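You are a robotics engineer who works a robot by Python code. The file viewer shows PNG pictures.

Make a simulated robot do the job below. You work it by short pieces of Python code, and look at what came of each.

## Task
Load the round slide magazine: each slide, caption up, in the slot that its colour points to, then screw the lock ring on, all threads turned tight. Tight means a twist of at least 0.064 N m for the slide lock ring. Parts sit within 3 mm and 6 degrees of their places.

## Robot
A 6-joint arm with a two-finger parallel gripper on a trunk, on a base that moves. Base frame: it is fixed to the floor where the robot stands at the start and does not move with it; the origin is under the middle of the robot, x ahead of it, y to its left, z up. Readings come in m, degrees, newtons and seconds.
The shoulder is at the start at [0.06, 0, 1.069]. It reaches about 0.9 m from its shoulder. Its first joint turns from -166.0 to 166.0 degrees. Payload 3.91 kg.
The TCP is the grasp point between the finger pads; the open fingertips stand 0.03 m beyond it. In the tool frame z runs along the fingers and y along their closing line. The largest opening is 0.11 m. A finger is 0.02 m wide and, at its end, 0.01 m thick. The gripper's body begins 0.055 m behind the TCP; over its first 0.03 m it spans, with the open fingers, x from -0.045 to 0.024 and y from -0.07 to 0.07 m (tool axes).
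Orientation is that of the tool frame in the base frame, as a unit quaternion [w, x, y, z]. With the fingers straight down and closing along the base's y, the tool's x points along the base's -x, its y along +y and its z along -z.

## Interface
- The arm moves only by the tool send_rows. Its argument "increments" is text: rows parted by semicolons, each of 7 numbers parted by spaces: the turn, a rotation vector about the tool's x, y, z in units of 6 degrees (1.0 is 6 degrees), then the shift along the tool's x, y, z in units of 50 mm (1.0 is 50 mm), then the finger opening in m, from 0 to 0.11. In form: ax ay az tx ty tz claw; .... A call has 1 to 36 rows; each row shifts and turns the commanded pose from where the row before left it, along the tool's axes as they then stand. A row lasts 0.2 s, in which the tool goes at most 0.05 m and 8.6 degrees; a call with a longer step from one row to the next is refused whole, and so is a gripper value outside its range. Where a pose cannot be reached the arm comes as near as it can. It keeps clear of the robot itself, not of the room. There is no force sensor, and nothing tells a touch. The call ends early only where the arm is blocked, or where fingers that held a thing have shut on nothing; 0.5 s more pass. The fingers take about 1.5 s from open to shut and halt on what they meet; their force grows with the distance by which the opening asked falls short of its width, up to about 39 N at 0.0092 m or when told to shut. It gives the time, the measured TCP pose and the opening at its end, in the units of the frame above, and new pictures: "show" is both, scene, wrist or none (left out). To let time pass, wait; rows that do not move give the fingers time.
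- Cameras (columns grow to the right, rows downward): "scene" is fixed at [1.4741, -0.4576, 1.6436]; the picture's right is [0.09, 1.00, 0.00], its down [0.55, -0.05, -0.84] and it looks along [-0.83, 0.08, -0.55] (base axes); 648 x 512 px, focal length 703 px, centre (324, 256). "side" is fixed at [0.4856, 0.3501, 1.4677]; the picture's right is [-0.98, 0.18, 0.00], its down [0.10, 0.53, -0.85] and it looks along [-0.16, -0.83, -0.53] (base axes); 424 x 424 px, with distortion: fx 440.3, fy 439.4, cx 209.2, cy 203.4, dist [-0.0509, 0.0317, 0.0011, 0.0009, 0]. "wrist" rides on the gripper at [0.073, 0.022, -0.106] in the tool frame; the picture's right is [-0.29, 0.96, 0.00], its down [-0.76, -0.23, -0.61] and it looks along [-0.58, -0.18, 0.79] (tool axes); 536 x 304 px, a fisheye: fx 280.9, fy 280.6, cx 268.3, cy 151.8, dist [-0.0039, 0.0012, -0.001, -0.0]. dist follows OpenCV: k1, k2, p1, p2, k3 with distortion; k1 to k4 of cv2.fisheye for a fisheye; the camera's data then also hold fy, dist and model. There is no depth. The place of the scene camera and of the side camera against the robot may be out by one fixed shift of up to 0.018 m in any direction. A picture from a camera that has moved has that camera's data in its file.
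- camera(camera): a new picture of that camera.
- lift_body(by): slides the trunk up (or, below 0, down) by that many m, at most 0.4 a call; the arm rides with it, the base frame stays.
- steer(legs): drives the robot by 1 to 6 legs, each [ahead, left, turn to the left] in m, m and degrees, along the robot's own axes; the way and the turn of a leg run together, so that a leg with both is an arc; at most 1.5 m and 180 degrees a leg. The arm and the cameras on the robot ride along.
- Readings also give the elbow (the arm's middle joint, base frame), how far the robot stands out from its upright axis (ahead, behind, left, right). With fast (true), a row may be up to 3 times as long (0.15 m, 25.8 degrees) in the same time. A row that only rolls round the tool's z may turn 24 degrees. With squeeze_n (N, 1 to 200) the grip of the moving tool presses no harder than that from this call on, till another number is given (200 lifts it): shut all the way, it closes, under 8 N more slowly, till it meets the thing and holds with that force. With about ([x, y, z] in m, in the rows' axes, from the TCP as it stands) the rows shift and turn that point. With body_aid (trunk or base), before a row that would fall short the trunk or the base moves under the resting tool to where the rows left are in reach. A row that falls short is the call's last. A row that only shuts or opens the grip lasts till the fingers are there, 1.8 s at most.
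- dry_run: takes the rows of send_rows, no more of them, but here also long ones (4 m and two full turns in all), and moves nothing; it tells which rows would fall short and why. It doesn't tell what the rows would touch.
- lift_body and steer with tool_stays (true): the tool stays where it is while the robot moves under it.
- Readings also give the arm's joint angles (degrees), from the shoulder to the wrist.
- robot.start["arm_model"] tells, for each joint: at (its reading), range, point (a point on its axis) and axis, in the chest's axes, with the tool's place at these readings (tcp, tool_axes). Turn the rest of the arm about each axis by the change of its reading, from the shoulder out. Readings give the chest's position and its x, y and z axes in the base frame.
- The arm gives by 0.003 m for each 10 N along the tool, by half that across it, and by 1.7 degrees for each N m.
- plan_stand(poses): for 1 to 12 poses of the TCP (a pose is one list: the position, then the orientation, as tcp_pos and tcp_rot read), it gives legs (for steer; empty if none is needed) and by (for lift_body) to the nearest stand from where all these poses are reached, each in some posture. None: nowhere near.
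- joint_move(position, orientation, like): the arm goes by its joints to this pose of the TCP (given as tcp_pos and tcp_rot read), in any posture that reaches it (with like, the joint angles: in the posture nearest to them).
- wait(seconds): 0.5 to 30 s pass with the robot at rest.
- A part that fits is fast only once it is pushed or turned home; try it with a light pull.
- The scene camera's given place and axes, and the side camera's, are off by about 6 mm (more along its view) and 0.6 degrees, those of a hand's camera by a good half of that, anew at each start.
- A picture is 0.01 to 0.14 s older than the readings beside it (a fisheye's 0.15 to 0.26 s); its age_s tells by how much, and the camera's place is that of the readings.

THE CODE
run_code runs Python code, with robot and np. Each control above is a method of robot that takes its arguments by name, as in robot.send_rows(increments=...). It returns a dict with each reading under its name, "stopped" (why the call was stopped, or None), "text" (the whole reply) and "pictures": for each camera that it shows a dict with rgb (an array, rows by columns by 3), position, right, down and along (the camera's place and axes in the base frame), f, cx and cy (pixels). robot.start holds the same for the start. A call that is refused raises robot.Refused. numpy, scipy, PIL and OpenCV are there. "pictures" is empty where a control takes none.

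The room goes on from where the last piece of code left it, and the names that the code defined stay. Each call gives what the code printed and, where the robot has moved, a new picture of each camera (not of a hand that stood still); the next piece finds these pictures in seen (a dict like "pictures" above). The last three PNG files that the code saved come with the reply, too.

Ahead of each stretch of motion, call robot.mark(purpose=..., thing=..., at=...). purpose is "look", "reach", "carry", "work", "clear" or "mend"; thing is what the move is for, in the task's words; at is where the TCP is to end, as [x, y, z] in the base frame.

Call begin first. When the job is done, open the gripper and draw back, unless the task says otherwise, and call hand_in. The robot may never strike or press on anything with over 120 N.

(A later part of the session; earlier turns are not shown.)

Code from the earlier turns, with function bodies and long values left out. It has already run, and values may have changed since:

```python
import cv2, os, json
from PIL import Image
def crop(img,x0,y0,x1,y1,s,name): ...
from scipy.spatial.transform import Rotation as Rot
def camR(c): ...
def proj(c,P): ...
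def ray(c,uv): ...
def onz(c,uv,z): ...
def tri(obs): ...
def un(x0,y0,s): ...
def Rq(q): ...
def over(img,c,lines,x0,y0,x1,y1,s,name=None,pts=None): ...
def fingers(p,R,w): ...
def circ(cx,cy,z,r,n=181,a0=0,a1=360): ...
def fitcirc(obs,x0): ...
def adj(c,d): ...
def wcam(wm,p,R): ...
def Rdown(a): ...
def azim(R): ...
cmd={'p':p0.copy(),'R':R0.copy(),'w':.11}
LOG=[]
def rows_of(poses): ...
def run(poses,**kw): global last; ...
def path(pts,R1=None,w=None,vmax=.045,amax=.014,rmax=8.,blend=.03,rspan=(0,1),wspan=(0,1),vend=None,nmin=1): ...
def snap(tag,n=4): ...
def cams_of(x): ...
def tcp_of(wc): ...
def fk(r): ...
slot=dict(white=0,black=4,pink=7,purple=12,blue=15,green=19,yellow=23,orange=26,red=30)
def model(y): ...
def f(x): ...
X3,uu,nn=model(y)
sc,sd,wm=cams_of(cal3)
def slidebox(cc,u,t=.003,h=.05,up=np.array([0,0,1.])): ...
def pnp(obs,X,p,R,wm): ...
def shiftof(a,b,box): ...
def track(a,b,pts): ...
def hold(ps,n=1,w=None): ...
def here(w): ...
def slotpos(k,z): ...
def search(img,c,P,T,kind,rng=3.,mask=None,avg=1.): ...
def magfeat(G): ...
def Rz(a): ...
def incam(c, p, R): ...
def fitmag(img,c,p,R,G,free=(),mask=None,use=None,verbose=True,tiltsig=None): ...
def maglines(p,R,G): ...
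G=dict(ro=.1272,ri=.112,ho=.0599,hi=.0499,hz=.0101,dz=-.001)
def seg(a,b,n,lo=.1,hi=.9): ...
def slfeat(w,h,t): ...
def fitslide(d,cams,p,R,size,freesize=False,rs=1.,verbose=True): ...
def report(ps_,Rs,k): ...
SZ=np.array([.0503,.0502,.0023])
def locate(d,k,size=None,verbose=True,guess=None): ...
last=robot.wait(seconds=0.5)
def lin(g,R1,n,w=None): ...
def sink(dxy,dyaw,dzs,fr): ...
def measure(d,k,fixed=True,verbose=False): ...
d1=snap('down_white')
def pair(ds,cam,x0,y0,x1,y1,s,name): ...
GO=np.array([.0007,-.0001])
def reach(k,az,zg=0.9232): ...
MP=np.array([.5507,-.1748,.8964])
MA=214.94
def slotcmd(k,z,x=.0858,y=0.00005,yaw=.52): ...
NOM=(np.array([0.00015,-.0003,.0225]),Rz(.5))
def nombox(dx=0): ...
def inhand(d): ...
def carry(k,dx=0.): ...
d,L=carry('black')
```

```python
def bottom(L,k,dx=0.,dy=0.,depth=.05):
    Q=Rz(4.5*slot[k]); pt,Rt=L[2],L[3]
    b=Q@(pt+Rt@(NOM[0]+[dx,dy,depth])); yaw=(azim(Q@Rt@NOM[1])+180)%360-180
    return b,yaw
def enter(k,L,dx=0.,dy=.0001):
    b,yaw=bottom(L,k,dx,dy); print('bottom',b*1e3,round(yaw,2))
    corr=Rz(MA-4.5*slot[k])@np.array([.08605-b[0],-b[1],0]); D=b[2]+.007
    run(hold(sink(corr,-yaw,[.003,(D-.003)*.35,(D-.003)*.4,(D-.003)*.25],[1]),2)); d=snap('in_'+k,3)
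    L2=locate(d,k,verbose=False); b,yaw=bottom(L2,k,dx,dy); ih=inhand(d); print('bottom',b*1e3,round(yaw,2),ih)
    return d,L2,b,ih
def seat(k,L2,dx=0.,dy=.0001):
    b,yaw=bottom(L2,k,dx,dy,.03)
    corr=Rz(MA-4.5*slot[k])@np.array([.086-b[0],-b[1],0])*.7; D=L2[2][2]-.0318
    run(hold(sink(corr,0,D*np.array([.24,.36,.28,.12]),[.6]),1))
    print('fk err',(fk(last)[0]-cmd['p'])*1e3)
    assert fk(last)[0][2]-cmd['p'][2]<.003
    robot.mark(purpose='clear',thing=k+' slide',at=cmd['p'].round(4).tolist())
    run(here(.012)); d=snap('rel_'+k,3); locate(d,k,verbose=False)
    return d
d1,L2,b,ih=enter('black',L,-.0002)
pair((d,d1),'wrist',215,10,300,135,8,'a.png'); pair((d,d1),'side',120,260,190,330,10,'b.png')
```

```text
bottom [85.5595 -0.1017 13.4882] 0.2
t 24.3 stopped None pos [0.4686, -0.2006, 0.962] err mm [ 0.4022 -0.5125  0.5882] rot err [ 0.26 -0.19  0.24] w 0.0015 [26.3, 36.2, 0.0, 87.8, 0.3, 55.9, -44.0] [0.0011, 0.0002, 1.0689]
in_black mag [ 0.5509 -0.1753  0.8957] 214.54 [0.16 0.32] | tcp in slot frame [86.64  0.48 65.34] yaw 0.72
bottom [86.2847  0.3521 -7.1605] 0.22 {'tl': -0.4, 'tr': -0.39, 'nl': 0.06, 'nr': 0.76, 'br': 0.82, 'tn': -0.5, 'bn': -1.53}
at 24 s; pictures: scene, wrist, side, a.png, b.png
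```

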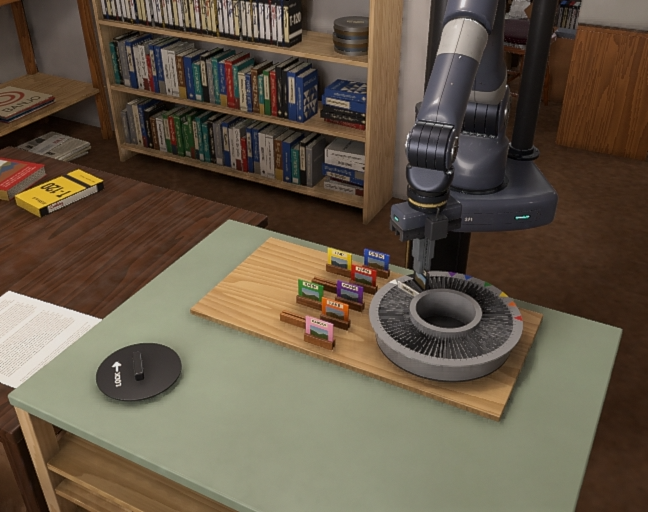

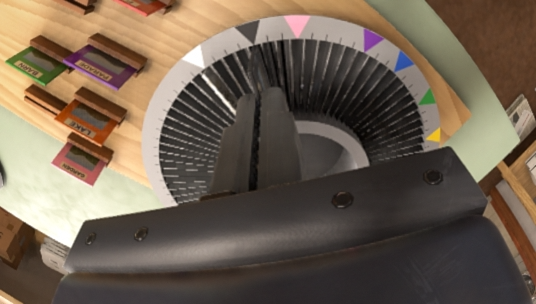

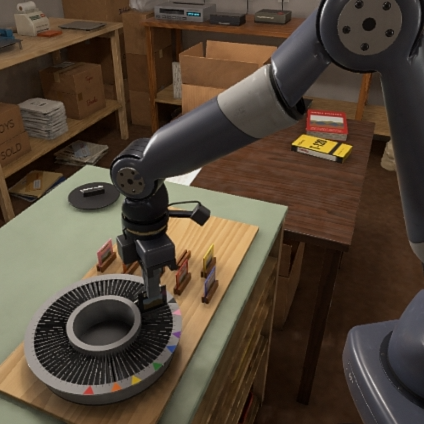

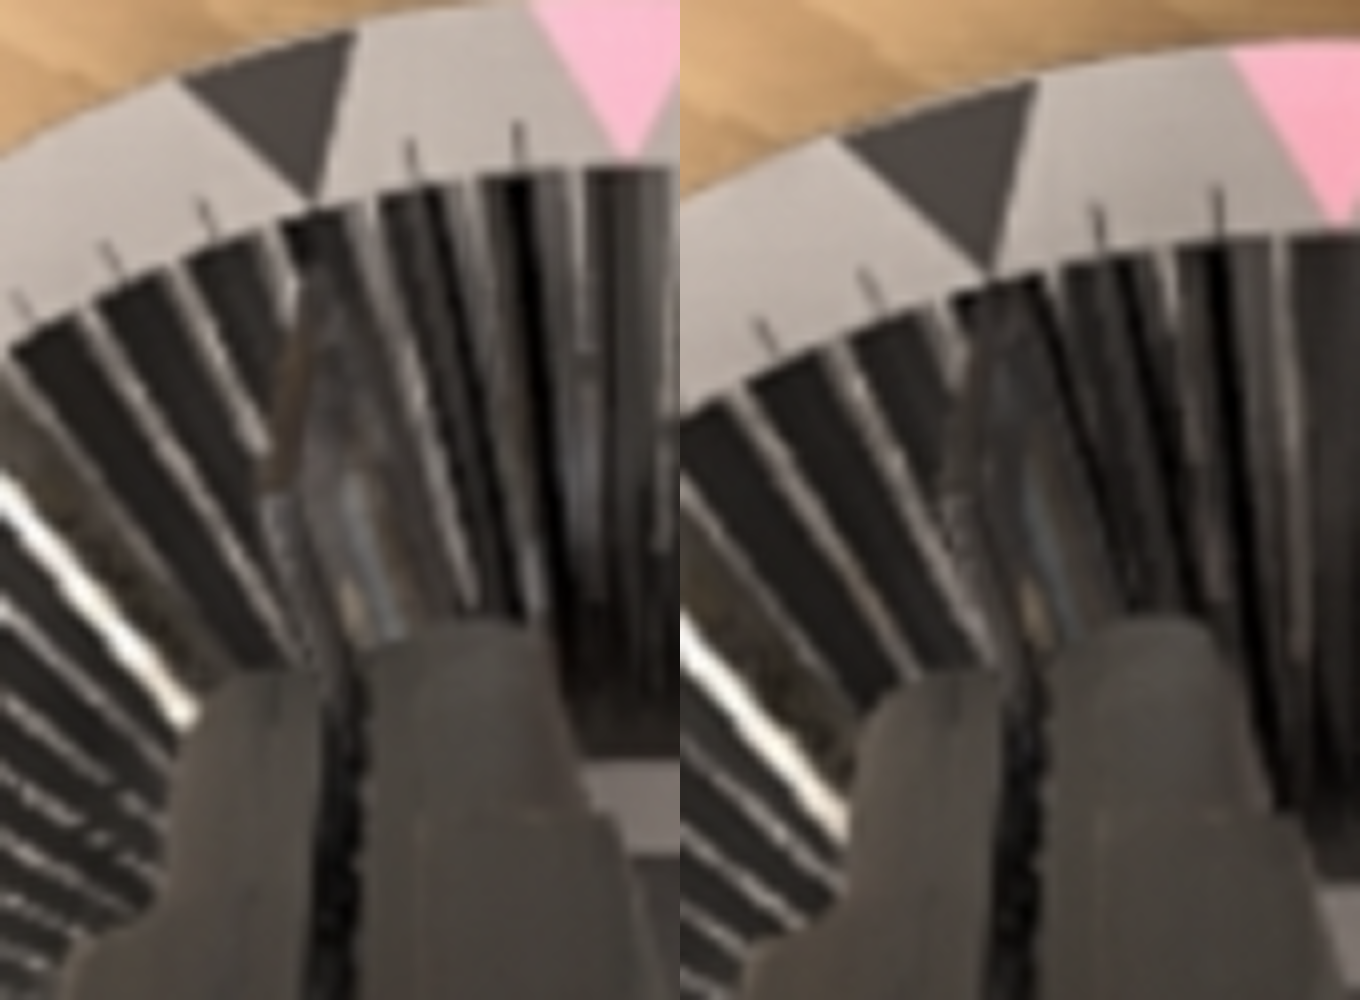

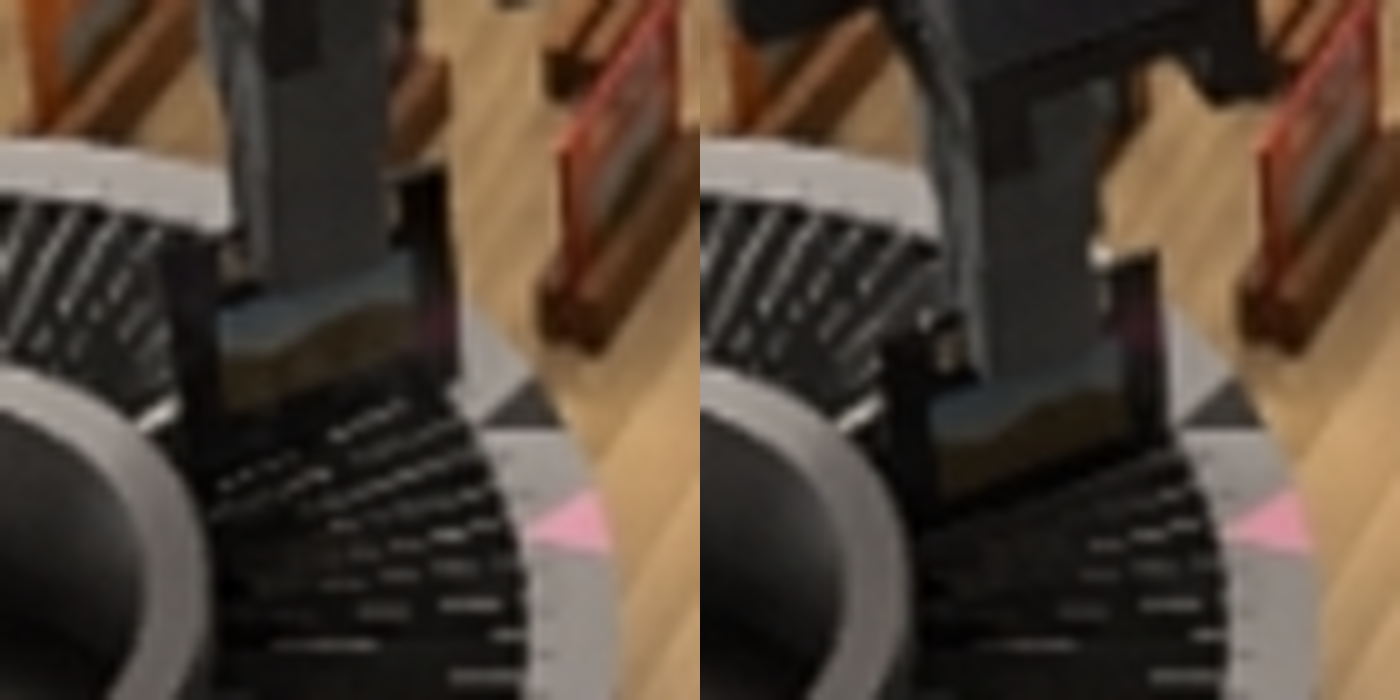

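```python
dr=seat('black',L2,-.0002)
crop(dr['wrist'],170,10,340,170,6,'c.png')
d=reach('pink',237.4)
crop(d['side'],110,260,200,350,10,'b.png')
```

```text
t 25.6 stopped None pos [0.4678, -0.1991, 0.9293] err mm [-0.5547  0.616   1.427 ] rot err [ 0.26 -0.19  0.24] w 0.0015 [26.2, 39.6, 0.0, 89.1, 0.3, 51.2, -44.0] [0.0012, 0.0001, 1.0689]
fk err [-0.5022  1.051   1.9163]
t 26.2 stopped None pos [0.4675, -0.199, 0.9298] err mm [-0.8547  0.716   1.927 ] rot err [ 0.23  0.03 -0.23] w 0.0124 [26.2, 39.6, 0.0, 89.1, 0.3, 51.3, -43.5] [0.0012, 0.0001, 1.0689]
rel_black mag [ 0.5509 -0.1742  0.8945] 215.06 [0.16 0.33] | tcp in slot frame [86.56  0.37 32.97] yaw 0.2
t 29.3 stopped None pos [0.5533, -0.3855, 0.9229] err mm [-0.1543  0.2365 -0.3   ] rot err [0.05 0.16 0.09] w 0.0184 [38.0, 63.8, 0.0, 43.3, 0.0, 73.0, -95.4] [0.0014, -0.0007, 1.0678]
{'wrtl': (10, 0.0), 'wrtr': (10, -0.08), 'wrnl': (10, -0.3), 'wrnr': (10, -0.06), 'wrbr': (7, -0.31), 'wrtn': (4, 0.07), 'wrbn': (4, 0.15)}
slide in tool [-0.2004 -0.3545 23.4362] [0.5304 0.251  0.7279]
at 29 s; pictures: scene, wrist, side, c.png, a.png, b.png
```

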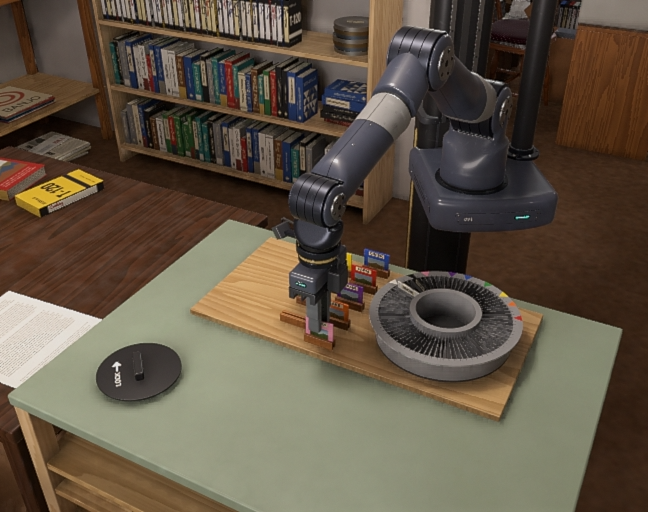

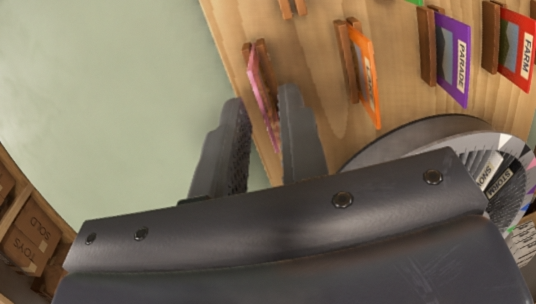

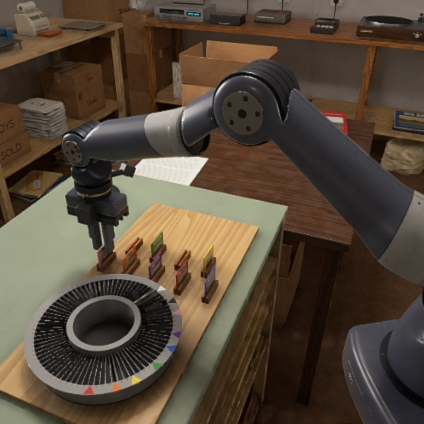

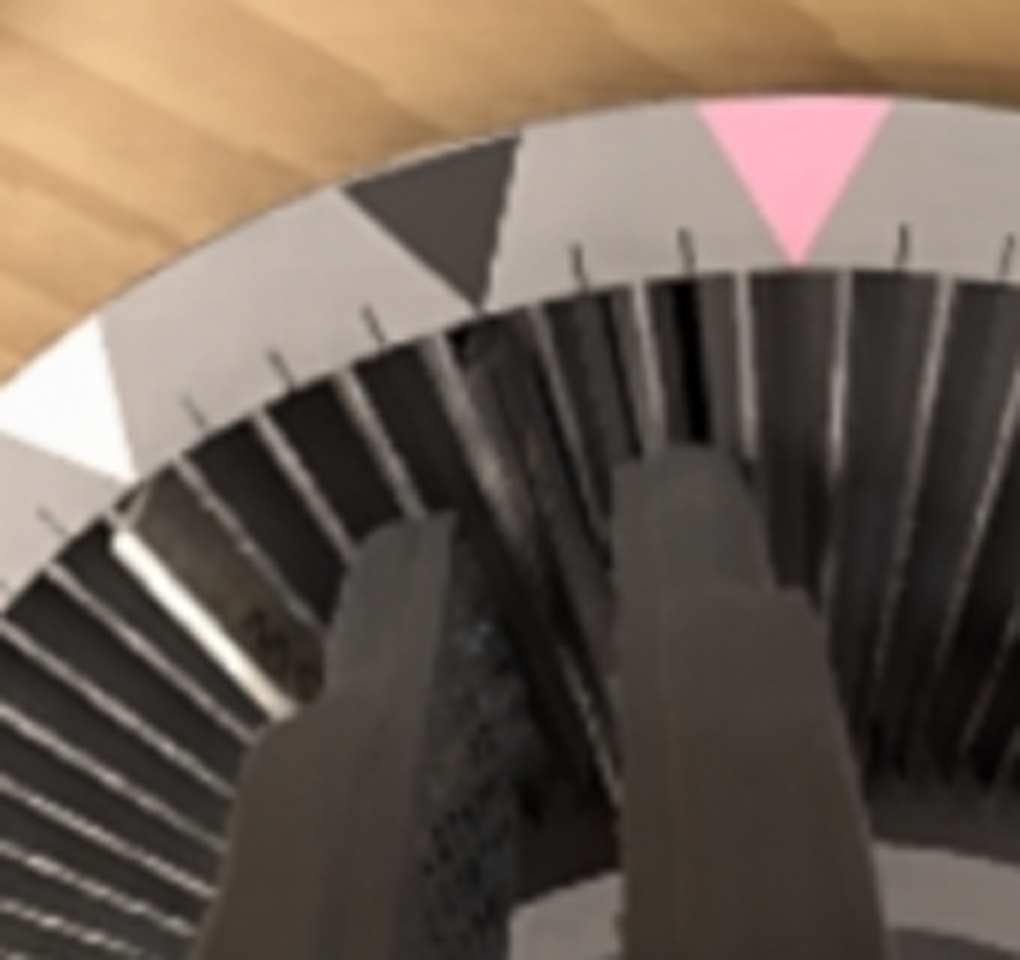

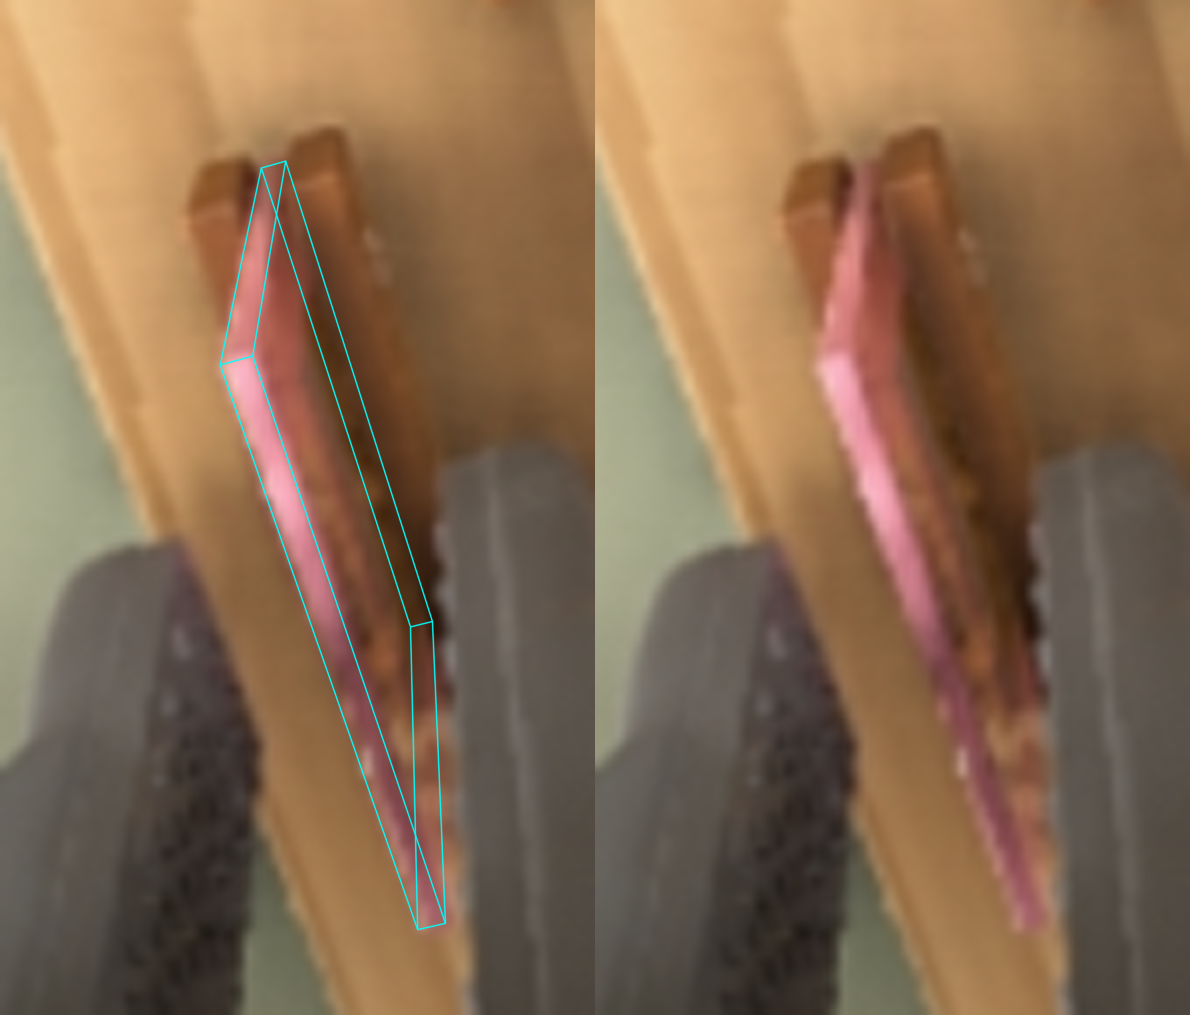

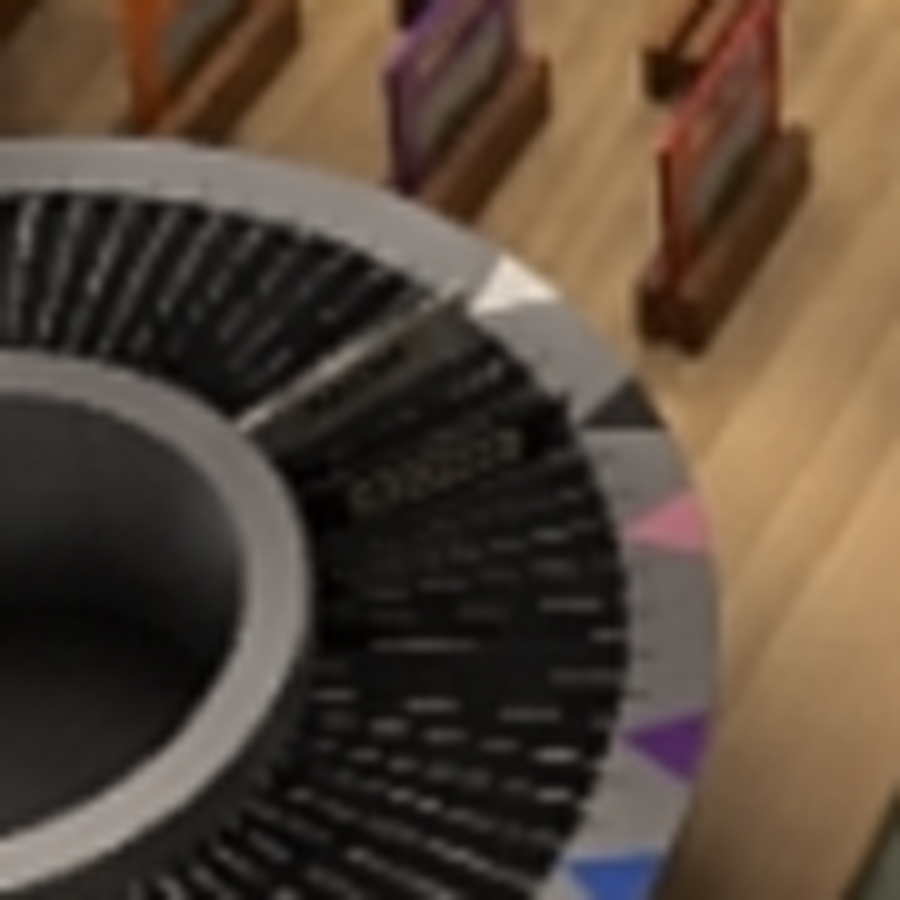

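```python
def seat(k,L2,dx=0.,dy=.0001,w=.009):
    b,yaw=bottom(L2,k,dx,dy,.03)
    corr=Rz(MA-4.5*slot[k])@np.array([.086-b[0],-b[1],0])*.7; D=L2[2][2]-.0322
    run(hold(sink(corr,0,D*np.array([.24,.36,.28,.12]),[.6]),1))
    print('fk err',(fk(last)[0]-cmd['p'])*1e3)
    assert fk(last)[0][2]-cmd['p'][2]<.003
    robot.mark(purpose='clear',thing=k+' slide',at=cmd['p'].round(4).tolist())
    run(here(w)); d=snap('rel_'+k,3); locate(d,k,verbose=False)
    crop(d['wrist'],170,10,340,170,6,'c.png')
    return d
MP=np.array([.5507,-.175,.896]); MA=214.85
d,L=carry('pink'); print(bottom(L,'pink'))
```

```text
t 30.7 stopped None pos [0.5524, -0.385, 0.9223] err mm [-1.0543  0.7365 -0.9   ] rot err [ 0.16 -0.05  0.09] w 0.0013 [38.1, 63.6, 0.0, 43.6, 0.2, 72.8, -95.6] [0.0013, -0.0007, 1.0678]
grip {'tl': -0.1, 'tr': -0.2, 'nl': 0.19, 'nr': 0.11, 'br': -0.71, 'tn': 0.3, 'bn': None}
20
t 34.8 stopped None pos [0.4648, -0.1798, 0.9803] err mm [-0.2495  0.2637 -1.2   ] rot err [-0.11 -0.12 -0.09] w 0.0013 [23.9, 32.9, 0.0, 89.2, -0.1, 57.6, -27.8] [0.0008, -0.0001, 1.0693]
{'ro': (83, -0.01, 0.31), 'ri': (87, 0.01, 0.21), 'ho': (19, 0.11, 0.12), 'hi': (17, 0.01, 0.39), 'tick': (32, -0.01, 0.11), 'div': (145, 0.0, 0.17)}
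over_pink mag [ 0.5503 -0.1755  0.8975] 214.76 [-0.03 -0.06] | tcp in slot frame [85.34 -0.38 84.07] yaw 0.61
over {'tl': 0.02, 'tr': -0.17, 'nl': -0.13, 'nr': -0.15, 'br': 0.26, 'tn': 0.23, 'bn': 0.3}
(array([ 0.0855, -0.    ,  0.0116]), np.float64(0.10958506848584193))
at 35 s; pictures: scene, wrist, side, a.png, b.png
```

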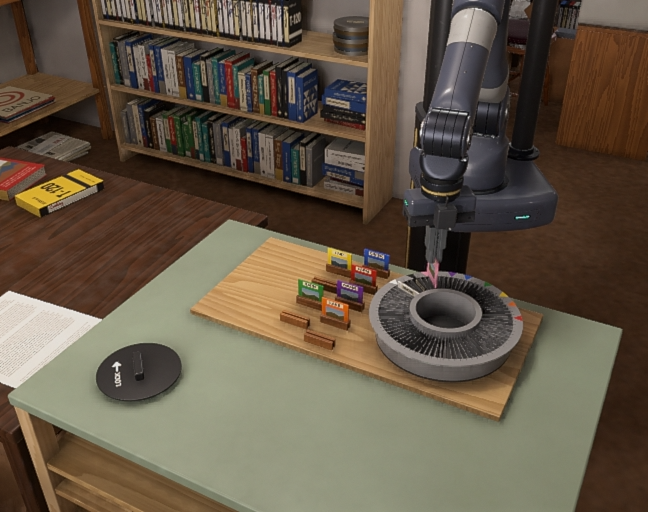

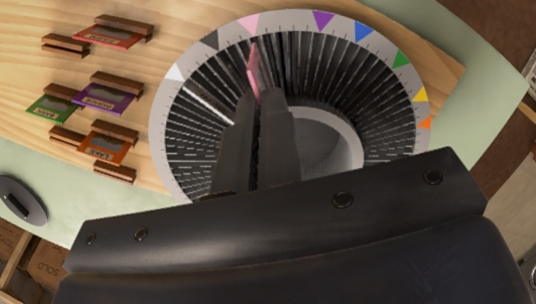

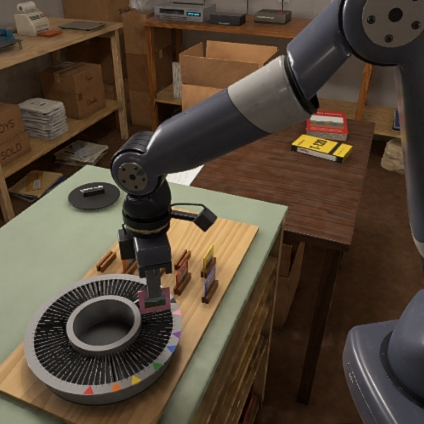

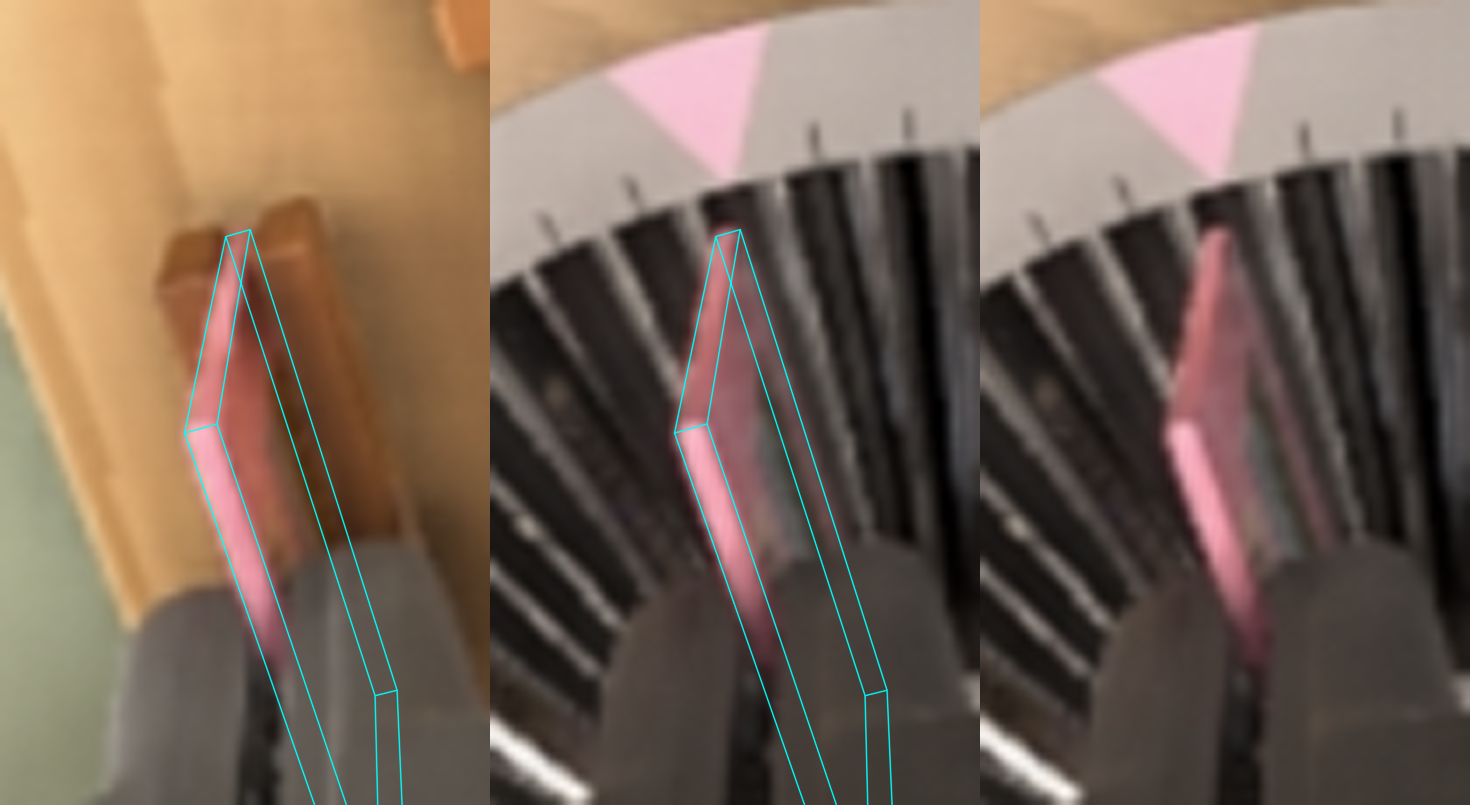

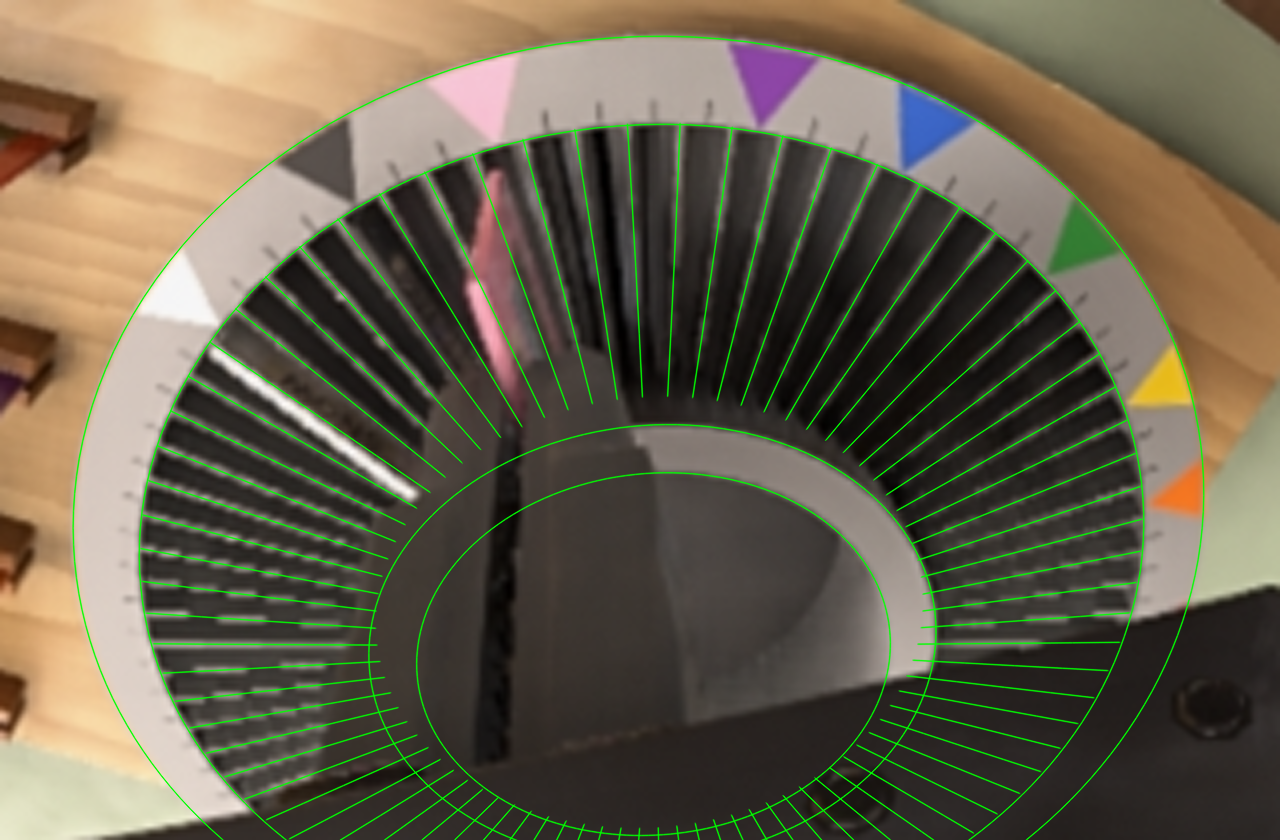

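```python
def insert(k,d,L,dx=0.,dy=0.,w=.009):
    i0=inhand(d)
    d1,L2,b,ih=enter(k,L,dx,dy)
    ok=b[2]<-.005 and ih['tn'] is not None and abs(ih['tn']-i0['tn'])<.35 and abs(b[1])<.0012
    if not ok:
        print('CHECK'); pair((d,d1),'wrist',215,10,300,135,8,'a.png'); pair((d,d1),'side',70,260,200,400,5,'b.png'); pair((d,d1),'scene',400,230,530,340,5,'c.png')
        return False,L2
    seat(k,L2,dx,dy,w); return True,L2
ok,L2=insert('pink',d,L,.0002)
if ok:
    d=reach('purple',237.4); crop(d['side'],110,260,200,350,10,'b.png')
```

```text
bottom [85.7322 -0.0005 11.569 ] 0.11
t 36.1 stopped None pos [0.4649, -0.1788, 0.964] err mm [0.1677 1.2828 1.069 ] rot err [ 0.   -0.11  0.02] w 0.0013 [23.9, 34.5, 0.0, 90.3, -0.1, 55.0, -27.8] [0.0008, -0.0001, 1.0693]
in_pink mag [ 0.5504 -0.1754  0.8957] 214.65 [ 0.16 -0.06] | tcp in slot frame [86.01 -0.16 66.98] yaw 0.61
bottom [86.1627  0.2311 -5.5154] 0.11 {'tl': 0.1, 'tr': -0.07, 'nl': -0.03, 'nr': -0.18, 'br': 0.46, 'tn': 0.23, 'bn': -0.5}
t 37.5 stopped None pos [0.4626, -0.1788, 0.9276] err mm [-2.2745  1.1298 -0.5462] rot err [-0.11 -0.12  0.02] w 0.0013 [23.9, 38.3, 0.0, 91.7, -0.1, 49.8, -27.7] [0.0009, -0.0001, 1.0693]
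fk err [-0.936   1.3123  1.2554]
t 38.2 stopped None pos [0.4629, -0.1788, 0.9277] err mm [-1.9745  1.1298 -0.4462] rot err [-0.11 -0.    0.02] w 0.0085 [23.8, 38.3, 0.0, 91.6, -0.1, 49.9, -27.7] [0.0009, -0.0001, 1.0693]
rel_pink mag [ 0.5501 -0.1755  0.8956] 214.65 [ 0.07 -0.02] | tcp in slot frame [85.38 -0.23 32.43] yaw 0.61
t 41.9 stopped None pos [0.4551, -0.3245, 0.9234] err mm [-0.028  -0.2254  0.2   ] rot err [ 0.15  0.21 -0.01] w 0.0179 [39.4, 47.1, 0.0, 76.1, 0.0, 57.0, -96.8] [0.0008, -0.0005, 1.0693]
{'wrtl': (10, 0.2), 'wrtr': (10, -0.11), 'wrnl': (9, 0.08), 'wrnr': (4, -0.14), 'wrbr': (10, 0.01), 'wrtn': (4, -0.25), 'wrbn': (4, -0.02)}
slide in tool [-0.8364  0.2191 23.8778] [1.2669 0.1548 0.3828]
at 42 s; pictures: scene, wrist, side, c.png, a.png, b.png
```

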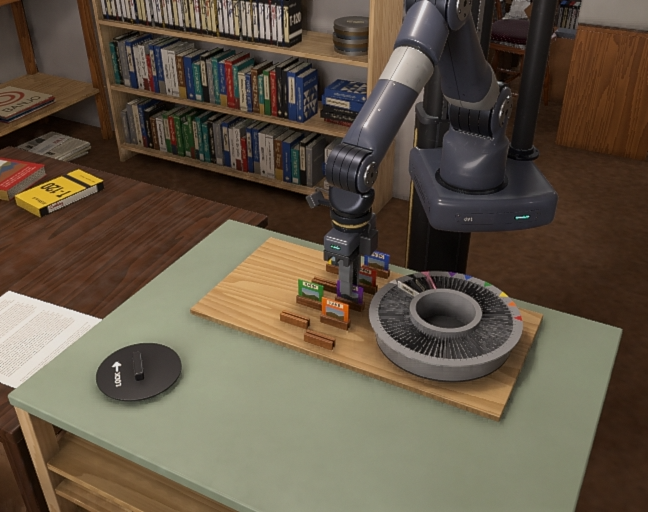

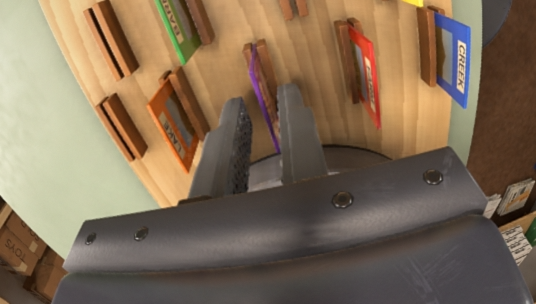

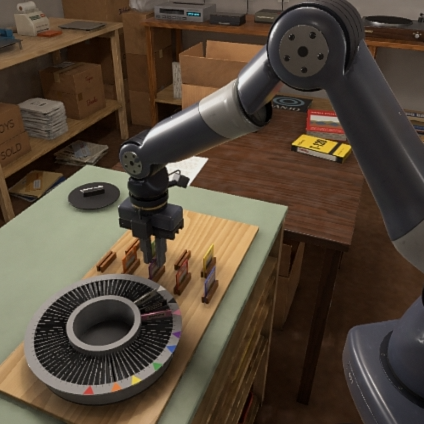

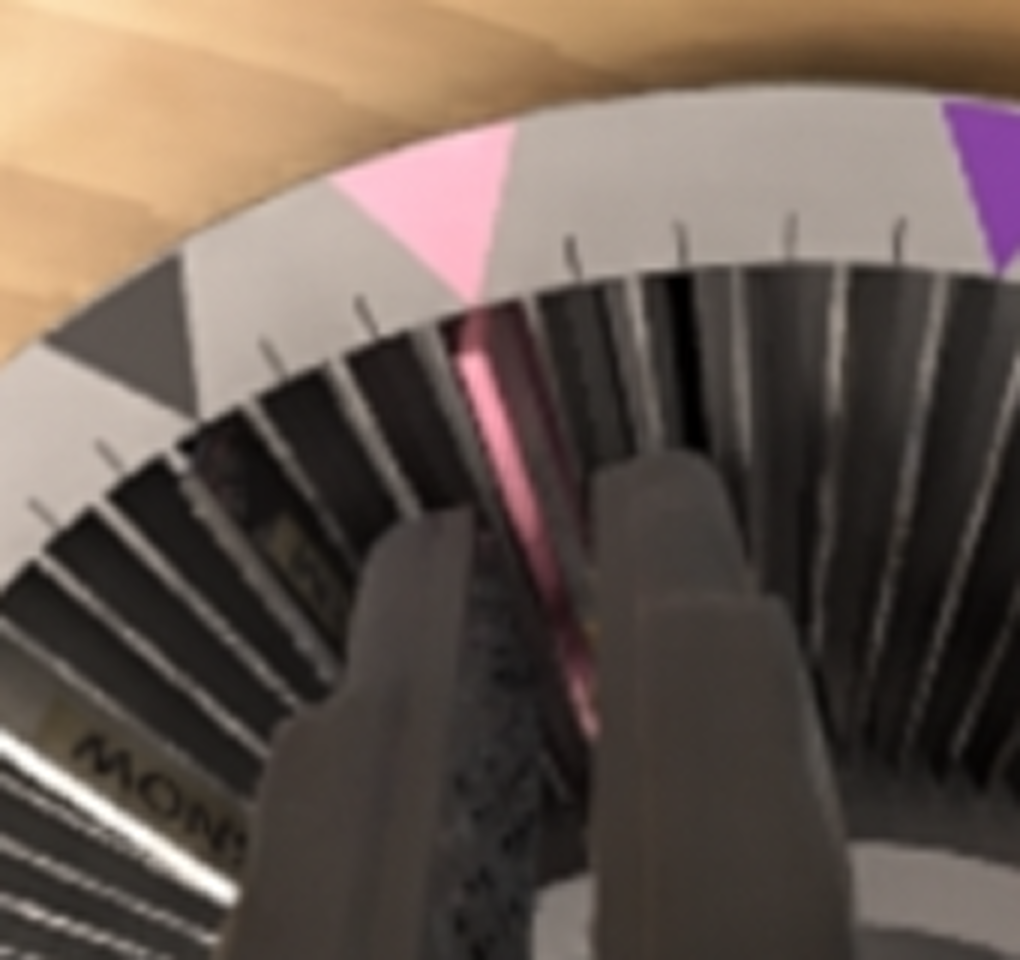

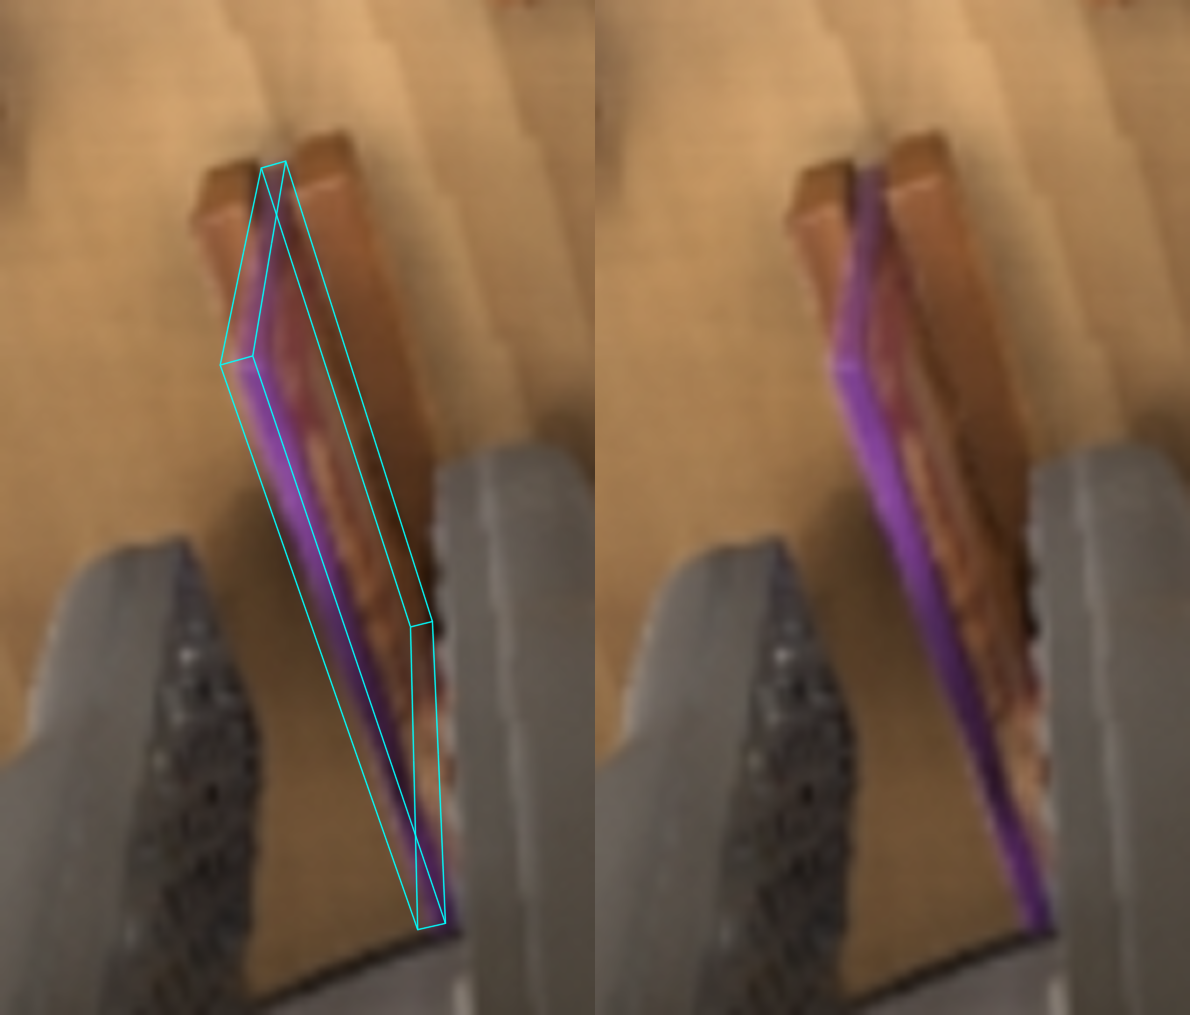

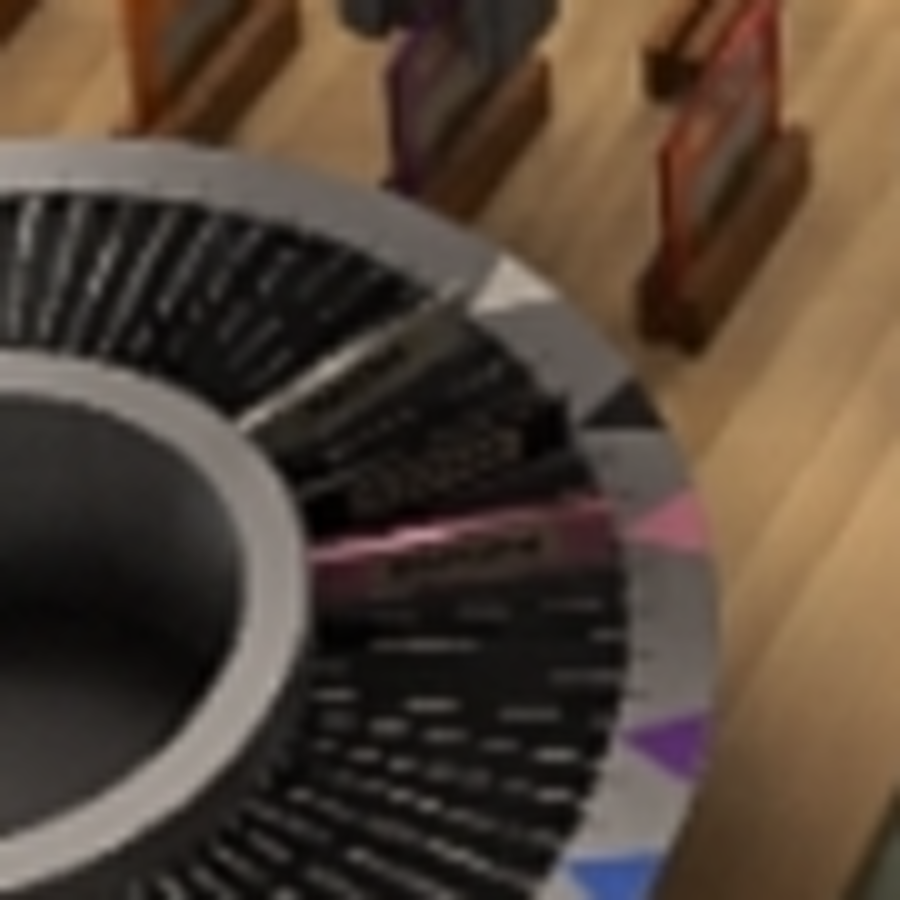

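```python
MP=np.array([.5505,-.1753,.8963]); MA=214.75
d,L=carry('purple',-.0004); print(bottom(L,'purple'))
```

```text
t 43.3 stopped None pos [0.4539, -0.3229, 0.9238] err mm [-1.228   1.3746  0.6   ] rot err [ 0.16 -0.05 -0.01] w 0.0014 [39.5, 46.9, 0.0, 76.4, 0.2, 56.8, -97.0] [0.0008, -0.0006, 1.0693]
grip {'tl': 0.2, 'tr': -0.15, 'nl': 0.29, 'nr': 0.31, 'br': -0.67, 'tn': 0.71, 'bn': -0.6}
26
t 48.6 stopped None pos [0.4679, -0.146, 0.9818] err mm [-1.203   0.9279  0.    ] rot err [-0.08  0.24  0.09] w 0.0014 [19.7, 31.7, 0.0, 90.7, -0.2, 57.7, -0.9] [0.0008, 0.0, 1.0693]
{'ro': (81, -0.1, 0.28), 'ri': (86, 0.0, 0.15), 'ho': (20, 0.11, 0.1), 'hi': (19, 0.01, 0.11), 'tick': (32, 0.0, 0.12), 'div': (130, 0.0, 0.23)}
over_purple mag [ 0.551  -0.1753  0.8957] 214.72 [-0.13 -0.  ] | tcp in slot frame [86.52  0.19 86.28] yaw 0.55
over {'tl': 0.19, 'tr': 0.37, 'nl': 0.16, 'nr': -0.06, 'br': 0.33, 'tn': -0.25, 'bn': None}
(array([0.0868, 0.0005, 0.0138]), np.float64(0.04768999101611371))
at 49 s; pictures: scene, wrist, side, a.png, b.png
```

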